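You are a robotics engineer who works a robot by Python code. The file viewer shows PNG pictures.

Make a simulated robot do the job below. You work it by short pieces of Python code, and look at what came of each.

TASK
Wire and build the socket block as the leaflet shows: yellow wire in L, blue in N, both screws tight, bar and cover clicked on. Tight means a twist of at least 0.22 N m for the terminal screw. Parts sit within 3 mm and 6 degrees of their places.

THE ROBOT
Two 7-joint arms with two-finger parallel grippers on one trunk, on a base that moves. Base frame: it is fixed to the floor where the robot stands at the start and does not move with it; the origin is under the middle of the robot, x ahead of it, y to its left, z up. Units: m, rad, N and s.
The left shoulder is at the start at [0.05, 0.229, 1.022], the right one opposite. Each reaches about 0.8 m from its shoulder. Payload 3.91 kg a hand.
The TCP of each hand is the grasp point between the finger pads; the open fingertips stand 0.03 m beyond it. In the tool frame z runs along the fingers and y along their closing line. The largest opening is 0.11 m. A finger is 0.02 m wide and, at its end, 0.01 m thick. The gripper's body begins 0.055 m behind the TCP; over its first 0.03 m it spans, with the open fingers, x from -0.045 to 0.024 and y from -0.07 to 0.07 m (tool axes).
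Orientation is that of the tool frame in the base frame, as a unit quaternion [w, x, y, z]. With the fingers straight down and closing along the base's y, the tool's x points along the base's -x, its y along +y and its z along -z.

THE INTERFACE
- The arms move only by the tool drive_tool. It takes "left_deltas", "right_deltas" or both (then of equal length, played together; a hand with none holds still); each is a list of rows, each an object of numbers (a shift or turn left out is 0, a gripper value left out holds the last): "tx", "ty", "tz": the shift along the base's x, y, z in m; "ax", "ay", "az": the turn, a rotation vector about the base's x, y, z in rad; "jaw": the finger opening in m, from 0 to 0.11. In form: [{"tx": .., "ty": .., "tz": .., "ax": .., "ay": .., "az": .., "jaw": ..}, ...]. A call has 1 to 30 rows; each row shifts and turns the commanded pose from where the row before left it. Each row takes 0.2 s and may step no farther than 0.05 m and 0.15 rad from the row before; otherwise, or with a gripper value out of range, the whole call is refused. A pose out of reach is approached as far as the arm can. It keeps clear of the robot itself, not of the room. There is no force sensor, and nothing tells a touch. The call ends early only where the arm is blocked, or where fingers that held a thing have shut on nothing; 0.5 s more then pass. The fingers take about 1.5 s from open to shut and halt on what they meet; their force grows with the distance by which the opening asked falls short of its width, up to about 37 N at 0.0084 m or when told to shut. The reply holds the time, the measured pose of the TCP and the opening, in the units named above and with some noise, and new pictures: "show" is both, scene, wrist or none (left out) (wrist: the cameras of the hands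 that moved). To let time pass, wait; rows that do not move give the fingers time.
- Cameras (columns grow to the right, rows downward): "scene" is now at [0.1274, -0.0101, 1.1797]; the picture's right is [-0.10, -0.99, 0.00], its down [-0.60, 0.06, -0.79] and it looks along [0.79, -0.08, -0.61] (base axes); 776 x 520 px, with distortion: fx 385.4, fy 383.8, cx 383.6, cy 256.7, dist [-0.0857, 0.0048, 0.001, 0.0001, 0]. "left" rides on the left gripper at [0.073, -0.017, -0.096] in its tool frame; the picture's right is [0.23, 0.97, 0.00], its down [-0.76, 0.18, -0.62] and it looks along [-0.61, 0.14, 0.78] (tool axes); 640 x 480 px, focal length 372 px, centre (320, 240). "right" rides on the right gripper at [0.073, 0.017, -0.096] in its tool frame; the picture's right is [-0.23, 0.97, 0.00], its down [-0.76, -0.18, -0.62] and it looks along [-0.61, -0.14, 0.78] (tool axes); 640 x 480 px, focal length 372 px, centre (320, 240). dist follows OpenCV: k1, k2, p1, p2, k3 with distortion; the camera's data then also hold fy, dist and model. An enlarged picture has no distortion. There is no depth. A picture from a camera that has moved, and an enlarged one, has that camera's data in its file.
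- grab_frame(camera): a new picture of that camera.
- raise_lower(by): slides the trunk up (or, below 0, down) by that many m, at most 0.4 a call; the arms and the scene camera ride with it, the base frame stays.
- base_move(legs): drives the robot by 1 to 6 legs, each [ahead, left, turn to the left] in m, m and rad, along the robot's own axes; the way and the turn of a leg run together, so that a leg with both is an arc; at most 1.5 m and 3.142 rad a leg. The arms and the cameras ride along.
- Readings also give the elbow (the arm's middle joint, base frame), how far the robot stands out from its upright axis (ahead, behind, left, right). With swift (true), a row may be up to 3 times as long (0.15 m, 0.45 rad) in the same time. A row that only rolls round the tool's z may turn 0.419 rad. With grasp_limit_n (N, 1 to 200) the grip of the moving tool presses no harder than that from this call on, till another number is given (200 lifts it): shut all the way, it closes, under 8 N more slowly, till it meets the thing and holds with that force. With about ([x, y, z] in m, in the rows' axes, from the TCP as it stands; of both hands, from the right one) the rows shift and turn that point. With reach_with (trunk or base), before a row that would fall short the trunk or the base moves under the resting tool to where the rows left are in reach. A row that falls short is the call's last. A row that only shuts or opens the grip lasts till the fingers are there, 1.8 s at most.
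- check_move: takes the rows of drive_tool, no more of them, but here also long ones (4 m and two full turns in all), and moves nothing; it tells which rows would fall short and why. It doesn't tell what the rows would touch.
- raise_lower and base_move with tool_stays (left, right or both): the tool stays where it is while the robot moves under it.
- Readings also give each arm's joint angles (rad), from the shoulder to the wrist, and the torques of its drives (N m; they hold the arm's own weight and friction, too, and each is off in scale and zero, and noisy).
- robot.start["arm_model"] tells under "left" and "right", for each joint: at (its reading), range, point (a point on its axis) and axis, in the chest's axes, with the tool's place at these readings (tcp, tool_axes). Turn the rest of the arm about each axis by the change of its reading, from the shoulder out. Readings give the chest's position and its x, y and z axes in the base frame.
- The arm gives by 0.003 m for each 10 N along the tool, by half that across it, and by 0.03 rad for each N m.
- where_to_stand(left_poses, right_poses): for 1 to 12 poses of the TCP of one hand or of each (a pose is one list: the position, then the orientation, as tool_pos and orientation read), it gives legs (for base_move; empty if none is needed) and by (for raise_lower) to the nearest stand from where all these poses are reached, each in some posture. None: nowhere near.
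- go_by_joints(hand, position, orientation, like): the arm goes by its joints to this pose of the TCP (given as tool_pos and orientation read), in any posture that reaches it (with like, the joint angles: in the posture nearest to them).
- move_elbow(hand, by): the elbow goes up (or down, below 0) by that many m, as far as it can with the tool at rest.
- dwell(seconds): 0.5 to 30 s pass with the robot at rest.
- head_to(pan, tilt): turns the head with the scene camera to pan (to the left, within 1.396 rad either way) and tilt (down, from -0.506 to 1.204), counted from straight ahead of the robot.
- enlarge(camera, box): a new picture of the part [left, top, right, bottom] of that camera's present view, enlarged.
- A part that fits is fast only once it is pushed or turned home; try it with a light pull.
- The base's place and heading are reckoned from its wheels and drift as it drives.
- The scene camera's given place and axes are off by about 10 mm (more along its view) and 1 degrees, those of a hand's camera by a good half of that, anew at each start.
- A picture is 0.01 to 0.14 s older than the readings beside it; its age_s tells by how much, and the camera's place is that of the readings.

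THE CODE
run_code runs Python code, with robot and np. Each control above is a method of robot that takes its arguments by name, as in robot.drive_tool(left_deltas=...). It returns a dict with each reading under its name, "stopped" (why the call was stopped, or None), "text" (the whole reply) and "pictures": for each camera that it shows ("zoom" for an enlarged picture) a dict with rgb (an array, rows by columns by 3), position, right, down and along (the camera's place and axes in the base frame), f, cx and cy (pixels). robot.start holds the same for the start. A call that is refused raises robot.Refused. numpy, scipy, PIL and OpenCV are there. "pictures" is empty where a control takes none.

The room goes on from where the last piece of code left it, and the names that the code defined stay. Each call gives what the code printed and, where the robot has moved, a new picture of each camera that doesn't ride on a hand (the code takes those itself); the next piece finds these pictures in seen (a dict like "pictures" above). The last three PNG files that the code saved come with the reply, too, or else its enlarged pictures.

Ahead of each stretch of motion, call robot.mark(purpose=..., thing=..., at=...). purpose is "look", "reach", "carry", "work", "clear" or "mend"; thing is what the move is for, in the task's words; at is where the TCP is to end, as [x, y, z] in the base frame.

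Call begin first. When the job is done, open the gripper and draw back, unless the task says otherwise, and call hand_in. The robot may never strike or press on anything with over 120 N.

Request:
begin()

```text
The code runs in /workdir/runs/start0.
t: 0.0
left_tool_pos: [0.3502, 0.2252, 1.0716]
left_orientation: [0.0, 0.0, 1.0, 0.0]
left_finger_gap: 0.1099
left_joint angles: [-0.311, 2.374, 0.812, 1.916, -0.744, 1.592, -2.328]
left_joint torques: [6.81, 4.26, 3.46, -3.93, -0.03, -0.02, 0.1]
left_elbow: [0.1352, 0.4344, 1.2419]
right_tool_pos: [0.4076, -0.0838, 1.1153]
right_orientation: [0.0, 0.0, 1.0, 0.0]
right_finger_gap: 0.1101
right_joint angles: [2.08, 0.394, -1.34, 1.471, -1.101, 2.011, -1.902]
right_joint torques: [11.07, 0.11, 6.39, -3.0, -0.05, -0.02, 0.06]
right_elbow: [0.3027, -0.3331, 1.1689]
trunk travel left (down, up): [-0.242, 0.261]
robot x, y, heading: [0.0, 0.001, -0.006]
stands out: [0.453, 0.295, 0.507, 0.398]
chest position: [-0.0011, -0.0001, 1.0218]
chest axes: [[1.0, 0.0, 0.0], [0.0, 1.0, 0.0], [0.0, 0.0, 1.0]]
head pan, tilt: [-0.103, 0.653]
at 0 s; pictures: scene
```

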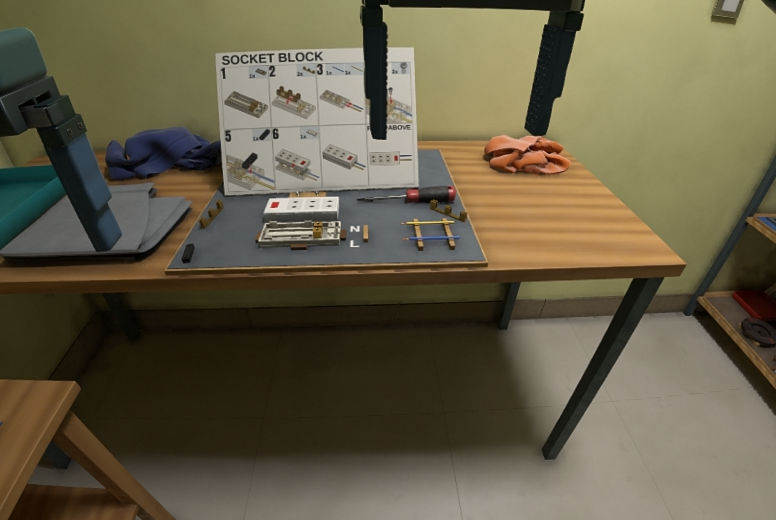

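```python
from PIL import Image
import cv2
def save(p,name):
    Image.fromarray(p['rgb'] if isinstance(p,dict) else p).save(name)
print(robot.start.keys())
print(robot.start['arm_model'])
r=robot.enlarge(camera='scene',box=[210,40,430,200]); save(r['pictures']['zoom'],'a.png'); print(r['text'])
r=robot.enlarge(camera='scene',box=[240,175,380,270]); save(r['pictures']['zoom'],'b.png')
r=robot.enlarge(camera='scene',box=[345,175,485,270]); save(r['pictures']['zoom'],'c.png')
print({k:v for k,v in r['pictures']['zoom'].items() if k!='rgb'})
```

```text
dict_keys(['stopped', 'text', 't', 'left_tool_pos', 'left_orientation', 'left_finger_gap', 'left_joint angles', 'left_joint torques', 'left_elbow', 'right_tool_pos', 'right_orientation', 'right_finger_gap', 'right_joint angles', 'right_joint torques', 'right_elbow', 'trunk travel left (down, up)', 'robot x, y, heading', 'stands out', 'chest position', 'chest axes', 'head pan, tilt', 'pictures', 'arm_model'])
{'left': {'at': [-0.31032, 2.37417, 0.81123, 1.91567, -0.74351, 1.59226, -2.32914], 'range': [[-1.15192, 2.96706], [-0.40143, 2.56563], [-2.56563, 2.56563], [0.03491, 2.51327], [-2.86234, 2.86234], [-2.00713, 2.00713], [-3.00197, 3.00197]], 'point': [[0.05, 0.1646, 0.0], [0.05, 0.229, 0.0], [0.0704, 0.2936, 0.0637], [0.1343, 0.4338, 0.2179], [0.2099, 0.3736, 0.2346], [0.3502, 0.2255, 0.239], [0.3502, 0.2255, 0.184]], 'axis': [[0.0, -1.0, 0.0], [0.9523, 0.0, -0.3053], [-0.2197, -0.6942, -0.6854], [0.5446, 0.4956, -0.6766], [-0.6875, 0.7259, -0.0216], [0.7261, 0.6876, 0.0001], [-0.0001, -0.0001, 1.0]], 'slides': [False, False, False, False, False, False, False], 'tcp': [0.3502, 0.2255, 0.049], 'tool_axes': [[-1.0, 0.0001, -0.0001], [0.0001, 1.0, 0.0001], [0.0001, 0.0001, -1.0]]}, 'right': {'at': [2.08008, 0.39427, -1.34006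, 1.47044, -1.10113, 2.00992, -1.90223], 'range': [[-1.15192, 2.96706], [-0.40143, 2.56563], [-2.56563, 2.56563], [0.03491, 2.51327], [-2.86234, 2.86234], [-2.00713, 2.00713], [-3.00197, 3.00197]], 'point': [[0.05, -0.1646, 0.0], [0.05, -0.229, 0.0], [0.125, -0.2647, 0.0419], [0.3042, -0.3301, 0.1472], [0.3481, -0.2574, 0.1962], [0.4082, -0.0828, 0.2829], [0.4082, -0.0828, 0.2279]], 'axis': [[0.0, -1.0, 0.0], [0.4875, 0.0, -0.8731], [0.8061, -0.3842, 0.4501], [-0.5513, -0.2112, 0.8071], [0.2947, 0.8558, 0.4252], [-0.9455, 0.3255, 0.0], [0.0, 0.0, -1.0]], 'slides': [False, False, False, False, False, False, False], 'tcp': [0.4082, -0.0828, 0.0929], 'tool_axes': [[-1.0, 0.0002, 0.0], [0.0002, 1.0, 0.0], [0.0, 0.0, -1.0]]}}
3.02 times; it has an f, cx and cy of its own
{'position': array([ 0.1274, -0.0101,  1.1797]), 'right': array([-0.1029, -0.9947,  0.    ]), 'down': array([-0.6041,  0.0625, -0.7944]), 'along': array([ 0.7902, -0.0817, -0.6073]), 'f': 2078.4, 'cx': 216.3, 'cy': 447.1, 'age_s': 0.015}
at 0 s; pictures: a.png, b.png, c.png
```

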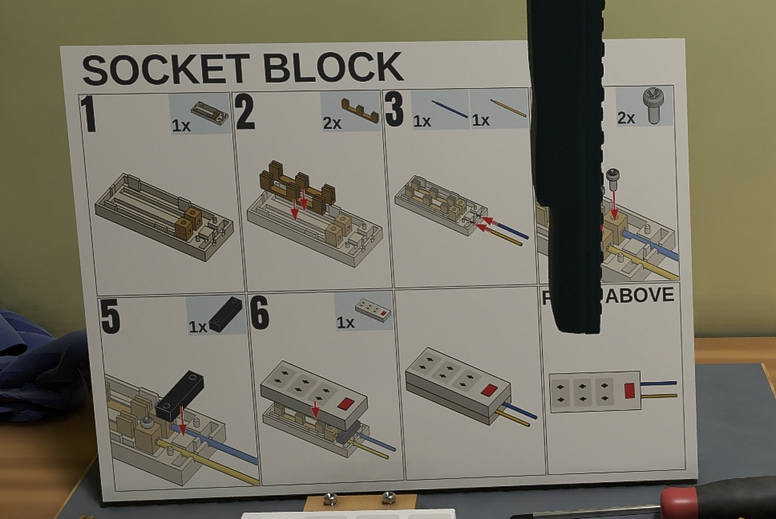

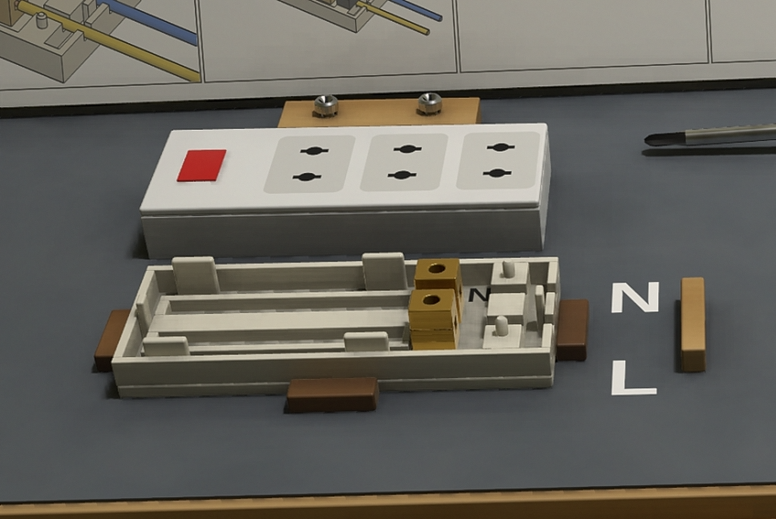

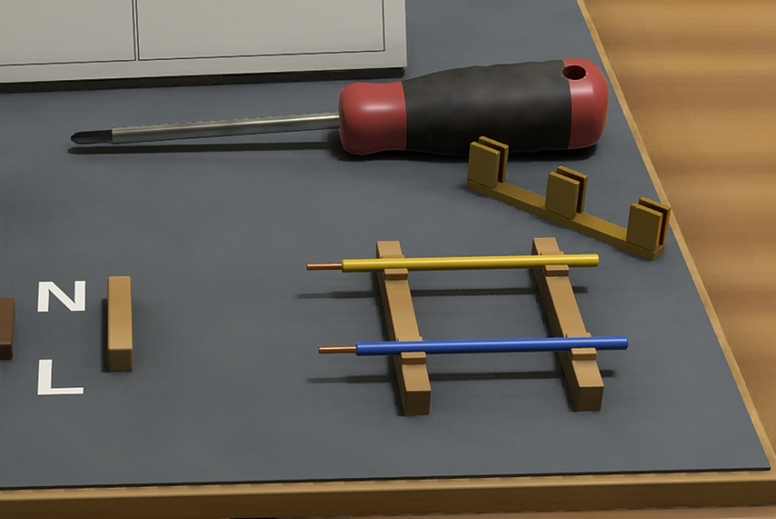

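```python
def zoom(cam,box,name):
    r=robot.enlarge(camera=cam,box=[int(b) for b in box]); p=r['pictures']['zoom']; save(p,name); return p
z1=zoom('scene',[218,60,322,130],'a.png')
z2=zoom('scene',[314,60,418,130],'b.png')
z3=zoom('scene',[220,124,324,194],'c.png')
```

```text
at 0 s; pictures: a.png, b.png, c.png
```

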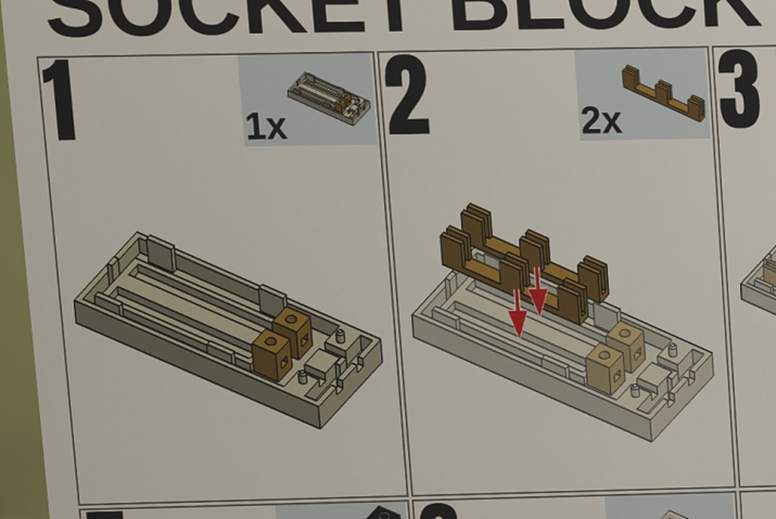

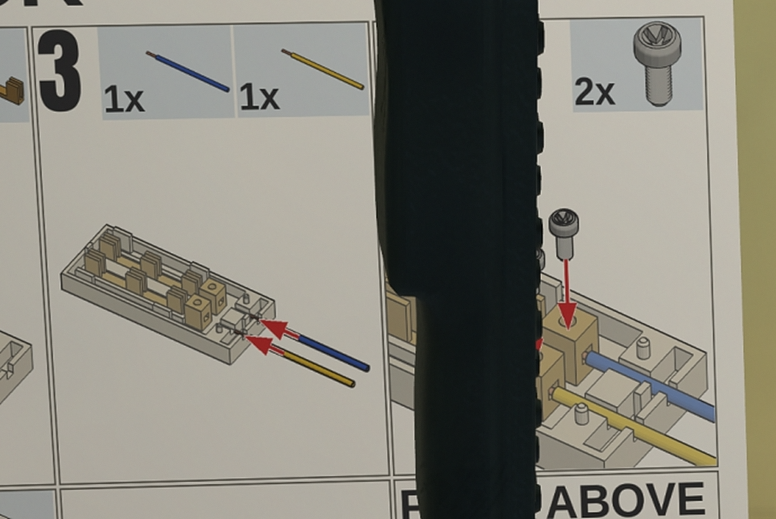

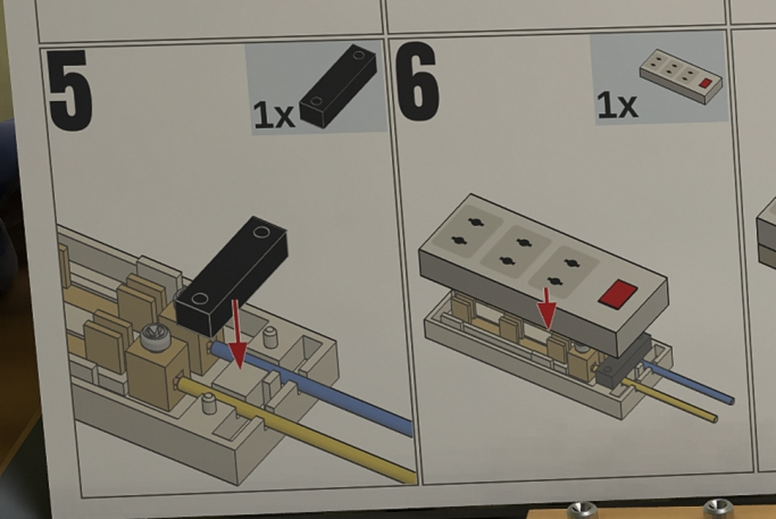

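```python
z1=zoom('scene',[316,122,420,192],'a.png')
z2=zoom('scene',[160,190,280,275],'b.png')
z3=zoom('scene',[250,195,355,262],'c.png')
```

```text
at 0 s; pictures: a.png, b.png, c.png
```

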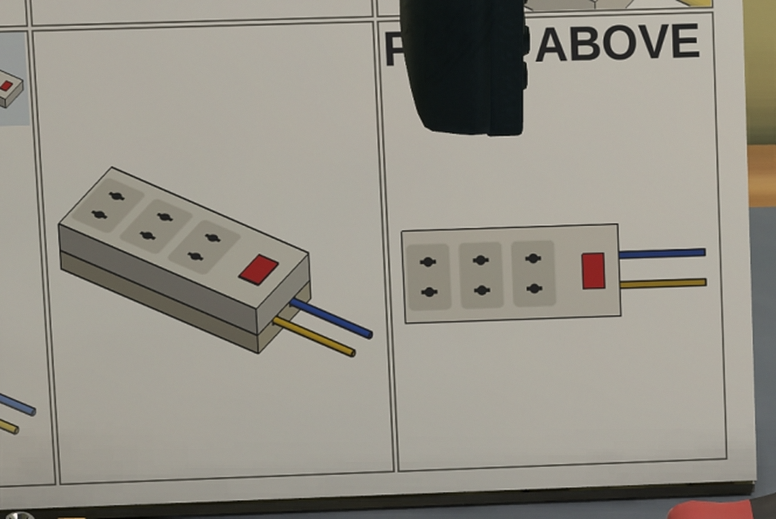

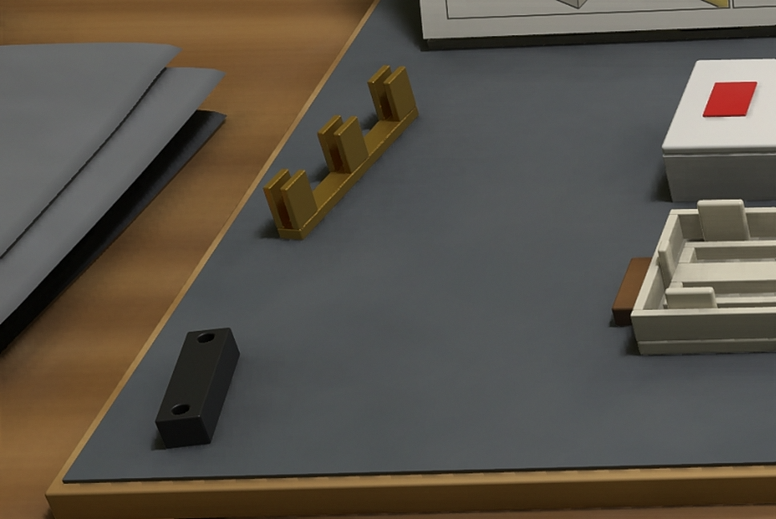

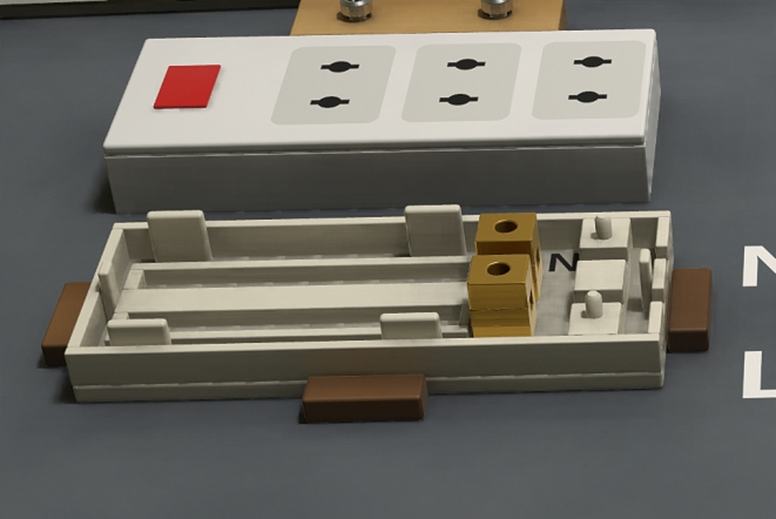

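```python
pl=robot.grab_frame(camera='left')['pictures']['left']; save(pl,'a.png')
pr=robot.grab_frame(camera='right')['pictures']['right']; save(pr,'b.png')
for p in (pl,pr): print({k:v for k,v in p.items() if k!='rgb'})
```

```text
{'position': array([0.2772, 0.2094, 1.1672]), 'right': array([-2.270e-01,  9.739e-01,  5.000e-04]), 'down': array([0.7617, 0.1772, 0.6232]), 'along': array([ 0.6068,  0.1419, -0.7821]), 'f': 371.9, 'cx': 320.0, 'cy': 240.0, 'age_s': 0.014}
{'position': array([ 0.3358, -0.0672,  1.2101]), 'right': array([ 0.2273,  0.9738, -0.0012]), 'down': array([ 0.7619, -0.177 ,  0.623 ]), 'along': array([ 0.6065, -0.1425, -0.7822]), 'f': 371.9, 'cx': 320.0, 'cy': 240.0, 'age_s': 0.027}
at 0 s; pictures: a.png, b.png
```

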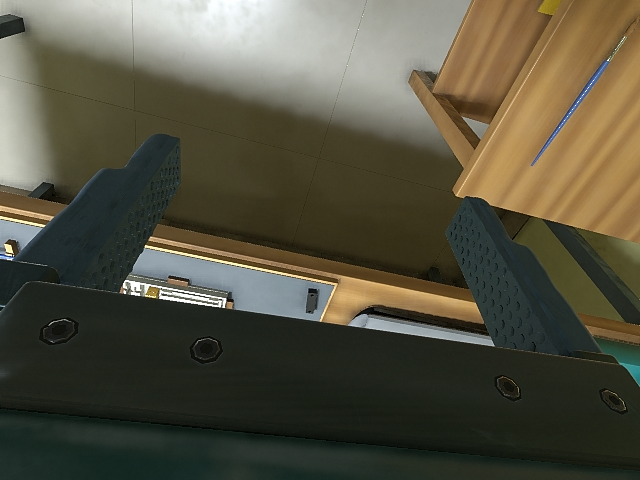

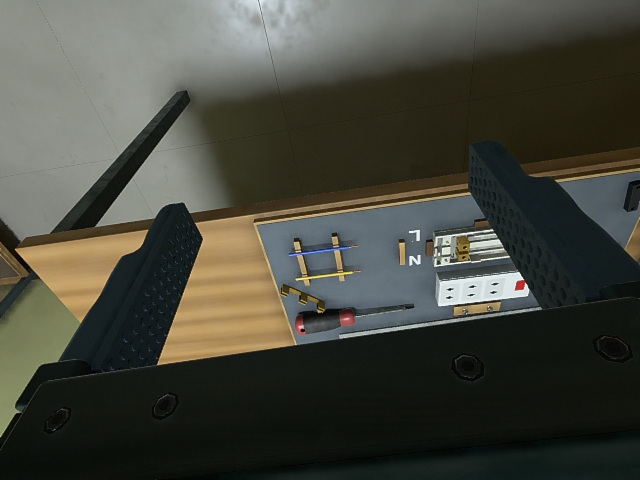

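```python
R1=zoom('right',[385,205,545,325],'a.png')
R2=zoom('right',[265,220,425,340],'b.png')
L1=zoom('left',[110,235,250,340],'c.png')
for p in (R1,R2,L1): print({k:v for k,v in p.items() if k!='rgb'}, p['rgb'].shape)
```

```text
{'position': array([ 0.3358, -0.0672,  1.2101]), 'right': array([ 0.2273,  0.9738, -0.0012]), 'down': array([ 0.7619, -0.177 ,  0.623 ]), 'along': array([ 0.6065, -0.1425, -0.7822]), 'f': 1487.5, 'cx': -260.0, 'cy': 140.0, 'age_s': 0.027} (480, 640, 3)
{'position': array([ 0.3358, -0.0672,  1.2101]), 'right': array([ 0.2273,  0.9738, -0.0012]), 'down': array([ 0.7619, -0.177 ,  0.623 ]), 'along': array([ 0.6065, -0.1425, -0.7822]), 'f': 1487.5, 'cx': 220.0, 'cy': 80.0, 'age_s': 0.027} (480, 640, 3)
{'position': array([0.2772, 0.2094, 1.1672]), 'right': array([-2.270e-01,  9.739e-01,  5.000e-04]), 'down': array([0.7617, 0.1772, 0.6232]), 'along': array([ 0.6068,  0.1419, -0.7821]), 'f': 1700.0, 'cx': 960.0, 'cy': 22.9, 'age_s': 0.014} (480, 640, 3)
at 0 s; pictures: a.png, b.png, c.png
```

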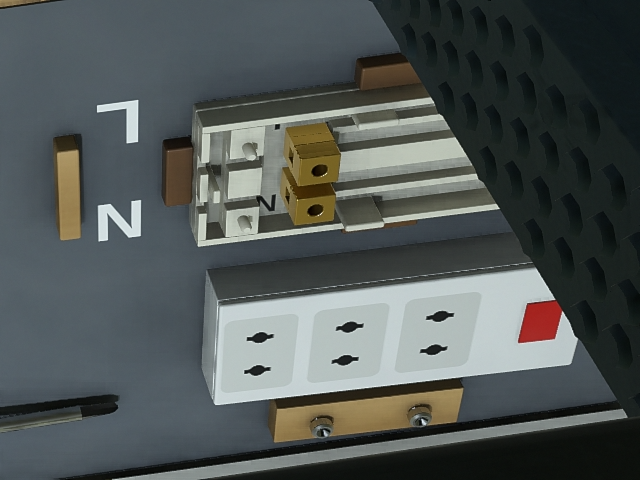

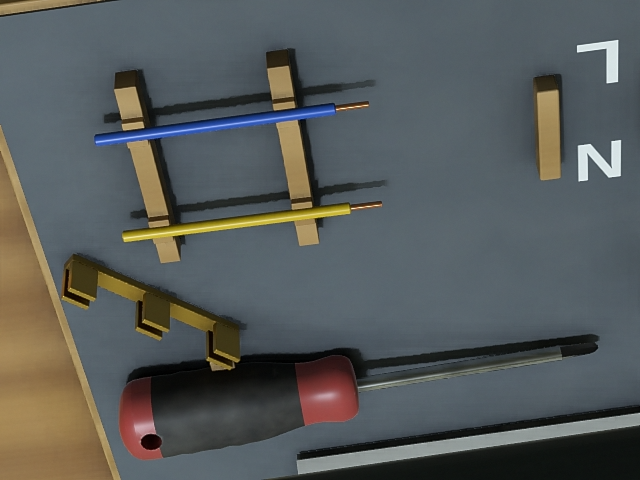

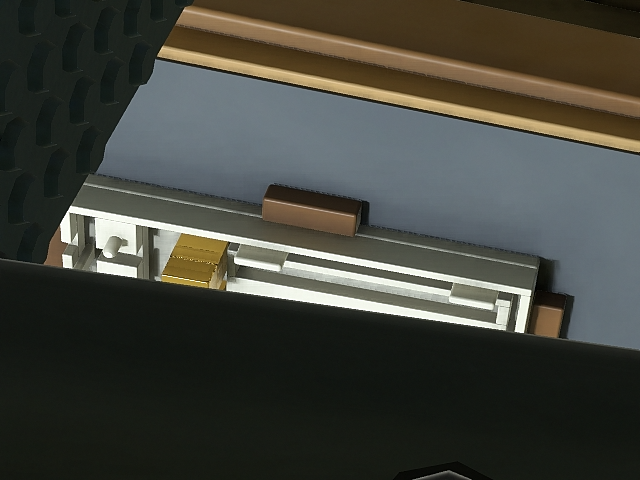

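```python
from scipy.spatial.transform import Rotation as Rot
np.set_printoptions(precision=4,suppress=True,linewidth=160)
def ray(p,u,v):
    d=np.array(p['along'])+np.array(p['right'])*(u-p['cx'])/p['f']+np.array(p['down'])*(v-p['cy'])/p.get('fy',p['f'])
    return np.array(p['position'],float),d/np.linalg.norm(d)
def tri(*obs):
    A=np.zeros((3,3));b=np.zeros(3);rs=[]
    for p,u,v in obs:
        o,d=ray(p,u,v);M=np.eye(3)-np.outer(d,d);A+=M;b+=M@o;rs.append((o,M))
    x=np.linalg.solve(A,b)
    return x,[round(float(np.linalg.norm(M@(x-o))),4) for o,M in rs]
def onz(p,u,v,z):
    o,d=ray(p,u,v);return o+d*(z-o[2])/d[2]
def proj(p,X):
    d=np.array(X)-p['position'];z=d@p['along']
    return np.stack([p['cx']+p['f']*(d@p['right'])/z,p['cy']+p.get('fy',p['f'])*(d@p['down'])/z],-1)
S1=robot.enlarge(camera='scene',box=[240,175,380,270])['pictures']['zoom']
S2=robot.enlarge(camera='scene',box=[345,175,485,270])['pictures']['zoom']
S3=z2
print('L hole',tri((S1,431,299),(R1,319,171)))
print('N hole',tri((S1,437,268),(R1,316,210)))
print('screw l',tri((S1,326,100),(R1,420,418)))
print('screw r',tri((S1,430,98),(R1,322,429)))
print('L corner',tri((S1,612,394),(R1,138,100)))
print('N tl',tri((S1,612,283),(R1,142,236)))
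print('sd tip',tri((S1,645,141),(R1,118,404)))
print('y tip',tri((S2,307,267),(R2,382,204)))
print('y end',tri((S2,598,260),(R2,123,237)))
print('b tip',tri((S2,319,350),(R2,369,104)))
print('b end',tri((S2,627,343),(R2,95,141)))
print('pin L',tri((S1,502,319),(R1,251,154),(L1,111,251)))
print('corner',tri((S1,112,361),(L1,531,291)))
```

```text
L hole (array([0.7048, 0.0511, 0.8084]), [0.0032, 0.0032])
N hole (array([0.7219, 0.0497, 0.8096]), [0.0034, 0.0034])
screw l (array([0.8525, 0.0948, 0.8053]), [0.0017, 0.0017])
screw r (array([0.8499, 0.0556, 0.8055]), [0.0021, 0.0021])
L corner (array([ 0.678 , -0.0055,  0.7849]), [0.0037, 0.0037])
N tl (array([ 0.7442, -0.008 ,  0.7852]), [0.0035, 0.0035])
sd tip (array([ 0.8287, -0.0245,  0.7942]), [0.003, 0.003])
y tip (array([ 0.7297, -0.1   ,  0.7941]), [0.0039, 0.0039])
y end (array([ 0.7285, -0.2026,  0.7903]), [0.0039, 0.0039])
b tip (array([ 0.6798, -0.0968,  0.7939]), [0.0041, 0.0041])
b end (array([ 0.6789, -0.1998,  0.7892]), [0.004, 0.004])
pin L (array([0.7174, 0.0333, 0.7882]), [0.0066, 0.0056, 0.005])
corner (array([0.7391, 0.1645, 0.7653]), [0.0007, 0.0007])
at 0 s; pictures: 016_zoom.png, 017_zoom.png
```

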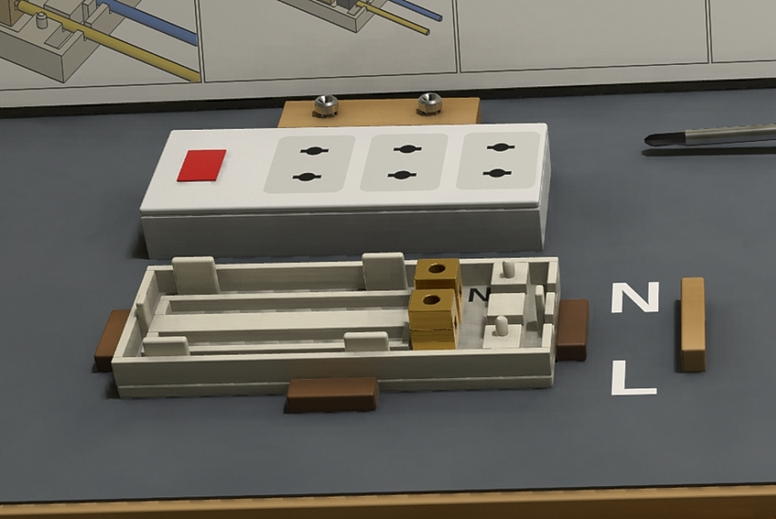

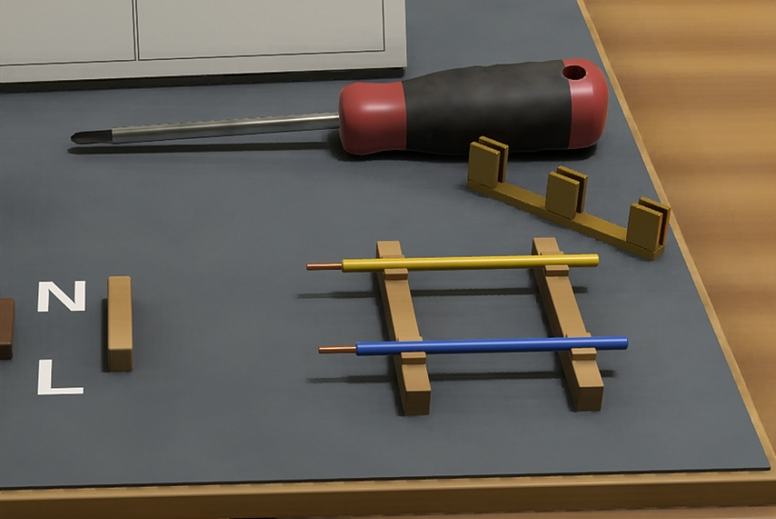

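```python
S0=robot.start['pictures']['scene']
print({k:v for k,v in S0.items() if k!='rgb'})
K=np.array([[385.4,0,383.6],[0,383.8,256.7],[0,0,1]]);D=np.array([-0.0857,0.0048,0.001,0.0001,0])
def und(u,v):
    return cv2.undistortPoints(np.array([[[u,v]]],float),K,D,P=K)[0,0]
S0u=dict(S0); S0u.update(f=385.4,fy=383.8,cx=383.6,cy=256.7)
print('side table corner',tri((S0u,*und(77,381)),(pl,453,190)))
print('table corner',tri((S0u,*und(686,263)),(pr,17,248)))
print('leg foot',tri((S0u,*und(553,460)),(pr,186,90)))
for n,(u,v) in dict(edge1=(100,280),edge2=(400,271),edge3=(680,263)).items(): print(n,onz(S0u,*und(u,v),0.76))
for n,(u,v) in dict(bar=(188,252),stripL=(211,215),stripR=(448,213),leafL=(225,196),leafR=(418,189),cover=(300,215)).items(): print(n,onz(S0u,*und(u,v),0.775))
print('side foot',onz(pl,415,75,0.0))
F1=zoom('right',[100,185,220,275],'a.png')
F2=zoom('right',[440,125,560,215],'b.png')
F3=zoom('scene',[0,110,200,260],'c.png')
```

```text
{'position': array([ 0.1274, -0.0101,  1.1797]), 'right': array([-0.1029, -0.9947,  0.    ]), 'down': array([-0.6041,  0.0625, -0.7944]), 'along': array([ 0.7902, -0.0817, -0.6073]), 'f': 385.4, 'cx': 383.6, 'cy': 256.7, 'fy': 383.8, 'dist': array([-0.0857,  0.0048,  0.001 ,  0.0001,  0.    ]), 'model': 'radial', 'age_s': 0.015}
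side table corner (array([0.5587, 0.5097, 0.6027]), [0.0067, 0.0067])
table corner (array([ 0.5883, -0.6112,  0.7673]), [0.0014, 0.0014])
leg foot (array([ 0.5848, -0.5626,  0.0158]), [0.0075, 0.0075])
edge1 [0.6582 0.4321 0.76  ]
edge2 [ 0.6304 -0.0903  0.76  ]
edge3 [ 0.5984 -0.6118  0.76  ]
bar [0.7044 0.2842 0.775 ]
stripL [0.8323 0.2748 0.775 ]
stripR [ 0.7872 -0.2104  0.775 ]
leafL [0.9133 0.2642 0.775 ]
leafR [ 0.8975 -0.1678  0.775 ]
cover [0.8106 0.0897 0.775 ]
side foot [0.5097 0.5535 0.    ]
at 0 s; pictures: a.png, b.png, c.png
```

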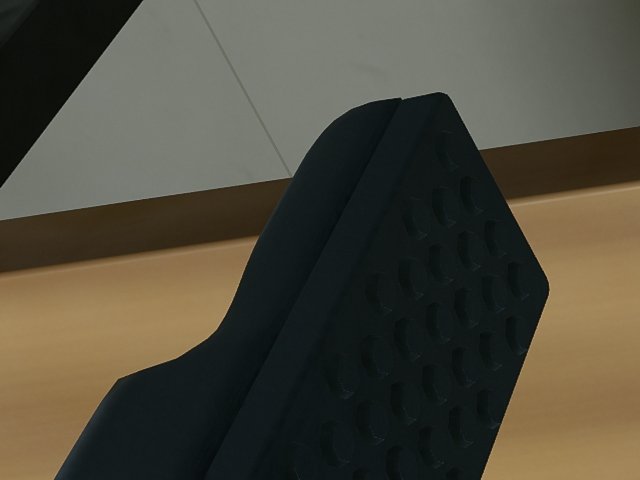

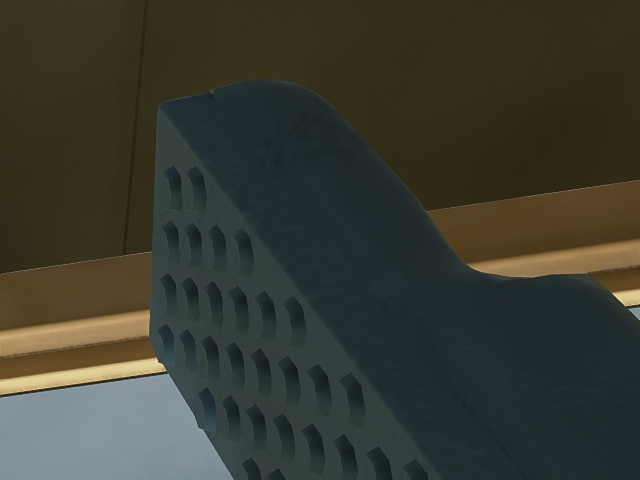

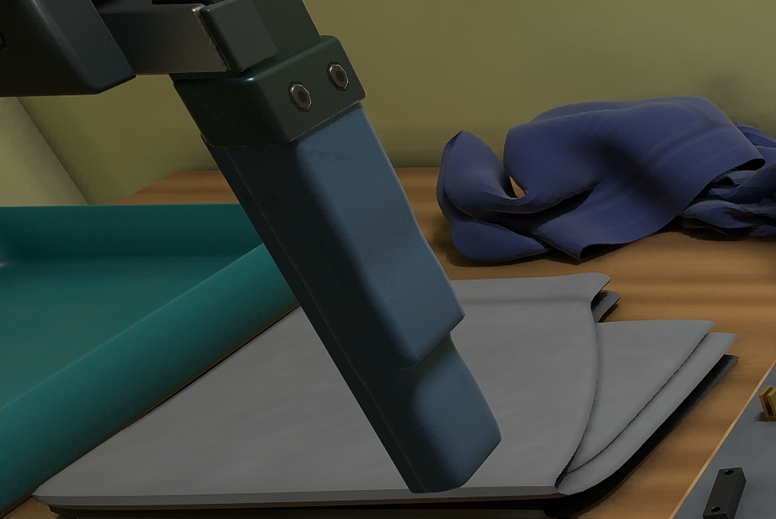

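```python
from scipy.optimize import least_squares
AM=robot.start['arm_model']
def fk(hand,q,chest=np.zeros(3)):
    m=AM[hand];R=np.eye(3);t=np.zeros(3);pts=[];axs=[]
    for i in range(7):
        a=np.array(m['axis'][i]);a=a/np.linalg.norm(a);p=np.array(m['point'][i])
        pts.append(R@p+t+chest);axs.append(R@a)
        Ri=Rot.from_rotvec(a*(q[i]-m['at'][i])).as_matrix()
        t=R@(p-Ri@p)+t;R=R@Ri
    return R@np.array(m['tcp'])+t+chest,R@np.array(m['tool_axes']).T,np.array(pts),np.array(axs)
def ik(hand,P,Rm,chest,q0):
    rg=np.array(AM[hand]['range']);q0=np.clip(q0,rg[:,0]+1e-3,rg[:,1]-1e-3)
    def f(q):
        p,R,_,_=fk(hand,q,chest)
        return np.r_[(p-P)*100,Rot.from_matrix(R@Rm.T).as_rotvec()*30,(q-q0)*0.05]
    s=least_squares(f,q0,bounds=(rg[:,0],rg[:,1]))
    return s.x,np.linalg.norm(s.fun[:6]),fk(hand,s.x,chest)[2][3]
RD=np.diag([-1.,1,-1])
def Rz(a): return Rot.from_rotvec([0,0,a]).as_matrix()
def Rx(a): return Rot.from_rotvec([a,0,0]).as_matrix()
def Ry(a): return Rot.from_rotvec([0,a,0]).as_matrix()
def down(yaw): return Rz(yaw)@RD
rad=np.radians
ch=np.array([0.32,0,0.94])
ql=np.array(AM['left']['at']);qr=np.array(AM['right']['at'])
for n,h,P,Rm in [('stripL','left',[0.83,0.275,0.81],down(rad(80))),('stripLp','left',[0.73,0.105,0.81],down(0)),('bar','left',[0.70,0.28,0.81],down(rad(90))),('barp','left',[0.72,0.027,0.82],down(rad(90))),
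  ('sd','left',[0.845,-0.14,0.81],down(rad(90))),('sd15','left',[0.845,-0.14,0.81],Rx(rad(-15))@down(rad(90))),('ho','left',[0.72,-0.04,0.93],Rx(rad(-50))@down(rad(90))),
  ('stripR','right',[0.785,-0.21,0.81],down(rad(-43))),('stripRp','right',[0.71,0.105,0.81],down(0)),('wire','right',[0.69,-0.15,0.82],down(rad(-90))),('wirep','right',[0.71,-0.01,0.82],down(rad(-90))),
  ('screw','right',[0.87,0.06,0.82],down(0)),('screw2','right',[0.87,0.1,0.82],down(0)),('screw2l','left',[0.87,0.06,0.82],down(0)),('hoR','right',[0.72,-0.09,0.98],Rx(rad(45))@down(rad(-90))),('drive','right',[0.72,0.05,0.99],down(0))]:
    q,e,el=ik(h,np.array(P),Rm,ch,ql if h=='left' else qr);print(n,q.round(2),round(e,3),el.round(2))
```

```text
stripL [-0.81  2.57  0.55  1.54 -0.87  1.15 -1.27] 0.0 [0.57 0.39 1.11]
stripLp [-1.15  2.57  1.27  1.91 -1.26  1.4  -1.89] 0.055 [0.62 0.38 1.04]
bar [-0.38  2.57  0.19  2.1  -0.81  0.9  -1.02] 0.0 [0.49 0.39 1.18]
barp [-1.15  2.57  1.35  1.99 -1.25  1.34 -0.21] 5.899 [0.62 0.38 1.05]
sd [-1.15  2.57  1.29  1.87 -1.27  1.06 -0.34] 23.075 [0.62 0.38 1.05]
sd15 [-1.15  2.57  1.25  1.86 -1.18  0.87 -0.39] 19.752 [0.62 0.38 1.04]
ho [-1.02  2.57  1.29  1.9  -0.7   0.66 -0.57] 0.001 [0.6  0.38 1.08]
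stripR [ 1.73  0.82 -1.59  1.76 -1.44  1.64 -1.44] 0.0 [ 0.59 -0.44  0.98]
stripRp [ 1.75 -0.05 -1.58  1.46 -1.39  1.57 -1.63] 0.0 [ 0.67 -0.19  1.  ]
wire [ 1.84  0.79 -1.63  2.11 -1.34  1.59 -0.26] 0.0 [ 0.59 -0.43  1.  ]
wirep [ 1.86  0.31 -1.67  1.8  -1.3   1.5  -0.11] 0.0 [ 0.66 -0.31  1.02]
screw [ 1.73 -0.15 -1.62  0.76 -1.41  1.64 -2.24] 0.0 [ 0.67 -0.16  0.99]
screw2 [ 1.73 -0.35 -1.64  0.47 -1.4   1.65 -2.32] 0.001 [ 0.65 -0.1   0.98]
screw2l [-1.15  2.57  1.23  1.63 -1.24  1.29 -2.17] 9.213 [0.62 0.38 1.04]
hoR [ 1.96  0.91 -1.48  1.88 -0.81  1.18 -0.55] 0.0 [ 0.56 -0.46  1.02]
drive [ 2.04  0.05 -1.39  1.31 -1.15  1.87 -1.77] 0.0 [ 0.64 -0.23  1.08]
at 0 s; pictures: none, as the robot has not moved
```

```python
ch=np.array([0.32,-0.02,0.94])
qn=np.array([1.9,0.8,-1.6,1.9,1.3,1.6,0.0])
for q5,q6 in ((1.3,1.6),(-1.3,1.6),(1.3,-1.6)):
  qn[4]=q5;qn[5]=q6
  print('---')
  for n,h,P,Rm in [('pre','left',[0.74,0.275,0.95],down(rad(60))),('stripL','left',[0.83,0.275,0.81],down(rad(80))),('stripLp','left',[0.73,0.105,0.81],down(0)),('bar','left',[0.70,0.28,0.81],down(rad(90))),('barp','left',[0.72,0.027,0.82],down(rad(90))),
  ('sd','left',[0.845,-0.14,0.81],down(rad(90))),('sd15','left',[0.845,-0.14,0.81],Rx(rad(-15))@down(rad(90))),('ho','left',[0.72,-0.04,0.93],Rx(rad(-50))@down(rad(90))),('screw2l','left',[0.87,0.06,0.82],down(0))]:
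    q,e,el=ik(h,np.array(P),Rm,ch,qn);print(n,q.round(2),round(e,3),el.round(2))
qn=np.array([1.9,0.8,-1.6,1.9,-1.3,1.6,0.0])
qt,e,el=ik('left',np.array([0.74,0.275,0.95]),down(rad(60)),ch,qn)
for s in np.linspace(0,1,11):
    p,R,pts,_=fk('left',ql+(qt-ql)*s,ch);print(p.round(3),R[:,2].round(2),pts[3].round(2))
print(robot.check_move(left_deltas=[dict(tx=0.16,ty=0.07,tz=-0.18,az=1.4),dict(tx=-0.1,ty=-0.17,az=-1.4),dict(tx=0.115,ty=-0.245,az=1.57)])['text'])
```

```text
---
pre [ 2.32  0.98 -1.91  1.73 -1.12  1.8  -1.36] 0.0 [0.51 0.46 1.06]
stripL [ 2.28  0.68 -2.49  1.53 -0.99  1.23 -1.26] 0.0 [0.57 0.4  1.09]
stripLp [ 2.11  0.6  -2.02  1.93 -1.19  1.31 -1.96] 0.0 [0.6  0.37 1.07]
bar [ 2.07  1.2  -1.94  2.08 -1.37  1.57 -0.72] 0.0 [0.49 0.49 1.  ]
barp [ 2.49  0.1  -2.42  1.84 -0.62  0.93 -0.6 ] 0.0 [0.57 0.23 1.18]
sd [ 1.94 -0.4  -2.26  0.63 -0.69  1.42 -0.73] 0.001 [0.64 0.07 1.03]
sd15 [ 2.11 -0.32 -2.51  0.92 -0.19  1.06 -0.92] 0.0 [0.63 0.1  1.08]
ho [ 2.39  0.53 -2.19  1.92 -0.21  0.58 -0.99] 0.0 [0.57 0.35 1.13]
screw2l [ 2.09  0.17 -2.27  1.2  -0.85  1.28 -2.4 ] 0.0 [0.64 0.24 1.08]
---
pre [ 1.99  1.   -1.47  1.73 -1.25  1.97 -1.29] 0.0 [0.54 0.46 1.02]
stripL [ 1.78  0.89 -1.69  1.53 -1.44  1.62 -1.11] 0.0 [0.58 0.44 0.98]
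stripLp [ 1.74  0.67 -1.58  1.93 -1.41  1.61 -1.87] 0.0 [0.62 0.39 0.98]
bar [ 1.84  1.22 -1.67  2.08 -1.42  1.66 -0.71] 0.0 [0.49 0.49 0.97]
barp [ 1.81  0.43 -1.62  1.84 -1.34  1.56 -0.16] 0.0 [0.65 0.32 1.01]
sd [ 1.73 -0.32 -1.66  0.63 -1.37  1.61 -0.62] 0.001 [0.65 0.09 0.98]
sd15 [ 1.69 -0.11 -1.58  0.92 -1.33  1.4  -0.55] 0.0 [0.67 0.16 0.97]
ho [ 1.64  0.64 -1.28  1.92 -1.17  1.01 -0.29] 0.0 [0.63 0.38 0.96]
screw2l [ 1.74  0.3  -1.62  1.2  -1.43  1.63 -2.24] 0.0 [0.67 0.28 0.99]
---
pre [ 2.13  1.   -1.66  1.73  1.94 -1.9   1.83] 0.0 [0.53 0.46 1.04]
stripL [ 1.75  0.89 -1.65  1.53  1.68 -1.64  2.03] 0.0 [0.58 0.44 0.98]
stripLp [ 1.79  0.67 -1.63  1.93  1.76 -1.58  1.26] 0.0 [0.62 0.38 0.99]
bar [ 1.87  1.22 -1.71  2.08  1.73 -1.65  2.43] 0.0 [0.49 0.49 0.97]
barp [ 1.35  0.34 -1.1   1.84  1.47 -2.01  3.  ] 0.079 [0.66 0.29 0.88]
sd [ 1.66 -0.32 -1.47  0.63  1.56 -1.68  2.53] 0.0 [0.66 0.09 0.97]
sd15 [ 1.63 -0.11 -1.47  0.92  1.69 -1.46  2.6 ] 0.0 [0.68 0.16 0.96]
ho [ 2.12  0.64 -1.85  1.92  2.44 -0.69  2.55] 0.0 [0.6  0.38 1.07]
screw2l [ 1.69  0.3  -1.53  1.2   1.65 -1.68  0.9 ] 0.0 [0.67 0.28 0.98]
[0.67  0.206 0.989] [ 0.  0. -1.] [0.45 0.41 1.16]
[0.666 0.278 1.007] [ 0.08 -0.04 -1.  ] [0.4  0.45 1.14]
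[0.653 0.338 1.008] [ 0.13 -0.11 -0.98] [0.36 0.47 1.1 ]
[0.642 0.38  0.992] [ 0.16 -0.2  -0.97] [0.34 0.49 1.06]
[0.64  0.401 0.967] [ 0.17 -0.3  -0.94] [0.34 0.51 1.01]
[0.65  0.402 0.941] [ 0.14 -0.38 -0.91] [0.36 0.52 0.97]
[0.669 0.385 0.921] [ 0.1  -0.42 -0.9 ] [0.39 0.52 0.95]
[0.691 0.357 0.913] [ 0.04 -0.41 -0.91] [0.43 0.51 0.94]
[0.712 0.325 0.915] [-0.01 -0.34 -0.94] [0.48 0.5  0.95]
[0.729 0.296 0.928] [-0.03 -0.2  -0.98] [0.51 0.48 0.97]
[0.74  0.275 0.95 ] [ 0.  0. -1.] [0.54 0.46 1.02]
left hand would fall short: row 3 (row 3: joint 1, 2 at its end (1 is at the shoulder); short by 0.254 m and 1.466 rad; another posture of the arm reaches the last pose; with reach_with the robot looks for a place from which the rows are in reach)
at 0 s; pictures: scene
```

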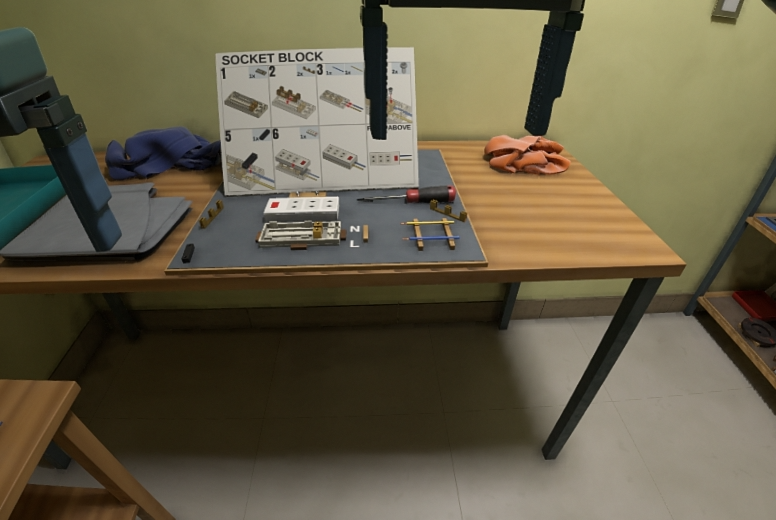

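```python
robot.mark(purpose='reach',thing='socket block parts on the table',at=[0.68,0.225,1.07])
r=robot.base_move(legs=[[0.33,0,0]]);print(r['text'])
r=robot.head_to(pan=0.08,tilt=0.88);print(r['text'])
last=r
```

```text
t: 2.4
left_tool_pos: [0.6698, 0.2273, 1.0722]
left_orientation: [0.0, -0.001, 1.0, 0.0]
left_finger_gap: 0.1099
left_joint angles: [-0.311, 2.374, 0.812, 1.916, -0.744, 1.592, -2.328]
left_joint torques: [6.83, 3.5, 3.2, -3.91, -0.05, -0.04, 0.1]
left_elbow: [0.4531, 0.4323, 1.2366]
right_tool_pos: [0.7295, -0.0821, 1.1153]
right_orientation: [0.0, -0.001, 1.0, 0.0]
right_finger_gap: 0.1101
right_joint angles: [2.08, 0.394, -1.34, 1.471, -1.101, 2.011, -1.902]
right_joint torques: [11.31, 0.6, 6.14, -3.04, -0.06, -0.04, 0.08]
right_elbow: [0.6247, -0.3311, 1.1714]
trunk travel left (down, up): [-0.242, 0.261]
robot x, y, heading: [0.3216, -0.0005, 0.001]
stands out: [0.453, 0.295, 0.507, 0.397]
chest position: [0.3192, -0.0004, 1.0226]
chest axes: [[1.0, 0.0017, -0.0002], [-0.0017, 1.0, 0.0], [0.0002, 0.0, 1.0]]
head pan, tilt: [-0.103, 0.653]
t: 3.6
left_tool_pos: [0.6702, 0.2273, 1.0723]
left_orientation: [0.0, -0.001, 1.0, 0.0]
left_finger_gap: 0.1099
left_joint angles: [-0.311, 2.374, 0.812, 1.916, -0.744, 1.592, -2.328]
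left_joint torques: [6.75, 4.57, 3.43, -4.24, 0.0, -0.02, 0.11]
left_elbow: [0.4555, 0.4335, 1.2381]
right_tool_pos: [0.73, -0.0823, 1.1154]
right_orientation: [0.0, -0.001, 1.0, 0.0]
right_finger_gap: 0.1101
right_joint angles: [2.08, 0.394, -1.34, 1.471, -1.101, 2.011, -1.902]
right_joint torques: [11.3, 0.11, 6.44, -3.05, -0.02, -0.01, 0.06]
right_elbow: [0.6254, -0.3293, 1.1698]
trunk travel left (down, up): [-0.242, 0.261]
robot x, y, heading: [0.3221, -0.0005, 0.001]
stands out: [0.453, 0.295, 0.507, 0.398]
chest position: [0.3196, -0.0004, 1.0226]
chest axes: [[1.0, 0.0017, 0.0], [-0.0017, 1.0, 0.0], [0.0, 0.0, 1.0]]
head pan, tilt: [0.079, 0.878]
at 4 s; pictures: scene
```

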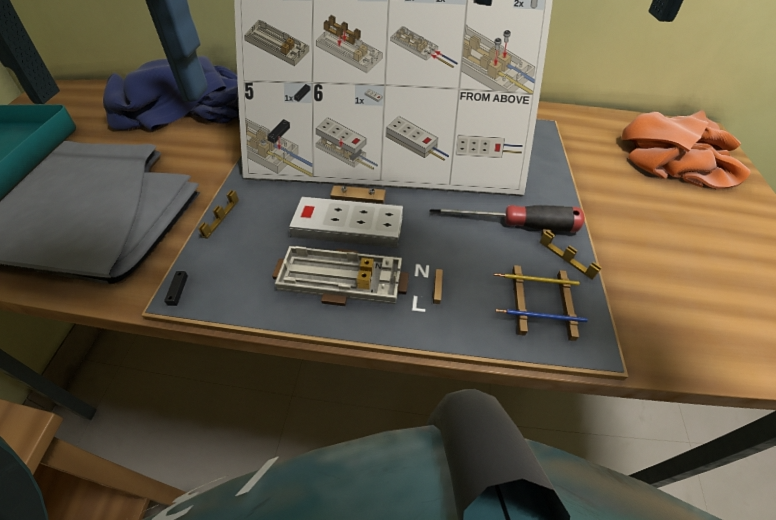

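```python
V={}
def mosaic(cam,name,box=None,s=4):
    # high-res undistorted picture from enlarged tiles
    p0=robot.grab_frame(camera=cam)['pictures'][cam]
    H,W=p0['rgb'].shape[:2]
    if box is None: box=[0,0,W,H]
    tw,th=int(W/s),int(H/s)
    f=p0['f']*s;pad=40 if cam=='scene' else 0
    cx=(p0['cx']+pad)*s;cy=(p0['cy']+pad)*s
    out=np.zeros(((H+2*pad)*s,(W+2*pad)*s,3),np.uint8)
    ov=10 if cam=='scene' else 0
    nx=max(1,int(np.ceil((box[2]-box[0]-ov)/(tw-ov))));ny=max(1,int(np.ceil((box[3]-box[1]-ov)/(th-ov))))
    for i in range(nx):
        for j in range(ny):
            l=min(box[0]+i*(tw-ov),W-tw);t=min(box[1]+j*(th-ov),H-th)
            z=robot.enlarge(camera=cam,box=[int(l),int(t),int(l+tw),int(t+th)])['pictures']['zoom']
            k=f/z['f']
            M=np.array([[k,0,cx-k*z['cx']+0.5*k-0.5],[0,k,cy-k*z['cy']+0.5*k-0.5]])
            w=cv2.warpAffine(z['rgb'],M,out.shape[1::-1],flags=cv2.INTER_LINEAR,borderMode=cv2.BORDER_REPLICATE)
            m=cv2.warpAffine(np.ones(z['rgb'].shape[:2],np.uint8),M,out.shape[1::-1],flags=cv2.INTER_NEAREST)>0
            out[m]=w[m]
    v={k:np.array(z[k],float) for k in('position','right','down','along')};v.update(f=f,cx=cx,cy=cy,rgb=out,cam=cam,name=name,s=s,pad=pad,low=p0['rgb'])
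    V[name]=v;return v
def crop(v,box,fn,out=1000,pts=None,lines=None,grid=True,gamma=1.0):
    if isinstance(v,str): v=V[v]
    l,t,r,b=box;k=out/max(r-l,b-t)
    M=np.array([[k,0,-k*l+0.5*k-0.5],[0,k,-k*t+0.5*k-0.5]])
    im=cv2.warpAffine(v['rgb'],M,(int((r-l)*k),int((b-t)*k)),flags=cv2.INTER_CUBIC if k>=1 else cv2.INTER_LINEAR)
    if gamma!=1: im=(255*(im/255.)**gamma).astype(np.uint8)
    if grid:
        st=[s for s in (10,20,50,100,200,500) if s*k>=70][0]
        for x in range(int(np.ceil(l/st))*st,int(r),st):
            X=int(round((x-l)*k));cv2.line(im,(X,0),(X,8),(0,255,0),1);cv2.putText(im,str(x),(X+2,18),0,0.4,(0,255,0),1)
        for y in range(int(np.ceil(t/st))*st,int(b),st):
            Y=int(round((y-t)*k));cv2.line(im,(0,Y),(8,Y),(0,255,0),1);cv2.putText(im,str(y),(10,Y+4),0,0.4,(0,255,0),1)
    T=lambda p:(int(round(((p[0]-l)*k-0.5)*16)),int(round(((p[1]-t)*k-0.5)*16)))
    if lines is not None:
        for a,c in lines: cv2.line(im,T(a),T(c),(255,0,255),1,cv2.LINE_AA,4)
    if pts is not None:
        for p in pts: cv2.circle(im,T(p),40,(255,0,0),1,cv2.LINE_AA,4)
    if fn: save(im,fn)
    return im
import time
t0=time.time()
mosaic('scene','s0',[140,150,640,380],6);mosaic('left','l0',[0,0,640,360]);mosaic('right','r0',[0,0,640,360])
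print(time.time()-t0)
crop('s0',[1050,1100,4150,2600],'a.png',1400);crop('l0',[0,0,2560,1440],'b.png',1280);crop('r0',[0,0,2560,1440],'c.png',1280)
for n in V: print({k:v for k,v in V[n].items() if k not in('rgb','low')})
```

```text
48.08075284957886
{'position': array([0.4365, 0.0071, 1.1588]), 'right': array([ 0.0807, -0.9967,  0.    ]), 'down': array([-0.7671, -0.0621, -0.6385]), 'along': array([ 0.6364,  0.0515, -0.7696]), 'f': 2312.3999999999996, 'cx': 2541.6000000000004, 'cy': 1780.1999999999998, 'cam': 'scene', 'name': 's0', 's': 6, 'pad': 40}
{'position': array([0.5972, 0.2083, 1.1676]), 'right': array([-0.2305,  0.9731,  0.0002]), 'down': array([0.7612, 0.1802, 0.623 ]), 'along': array([ 0.6062,  0.1437, -0.7822]), 'f': 1487.6, 'cx': 1280.0, 'cy': 960.0, 'cam': 'left', 'name': 'l0', 's': 4, 'pad': 0}
{'position': array([ 0.6578, -0.066 ,  1.2114]), 'right': array([ 0.2252,  0.9743, -0.0002]), 'down': array([ 0.763 , -0.1762,  0.6218]), 'along': array([ 0.6059, -0.1401, -0.7831]), 'f': 1487.6, 'cx': 1280.0, 'cy': 960.0, 'cam': 'right', 'name': 'r0', 's': 4, 'pad': 0}
at 4 s; pictures: a.png, b.png, c.png
```

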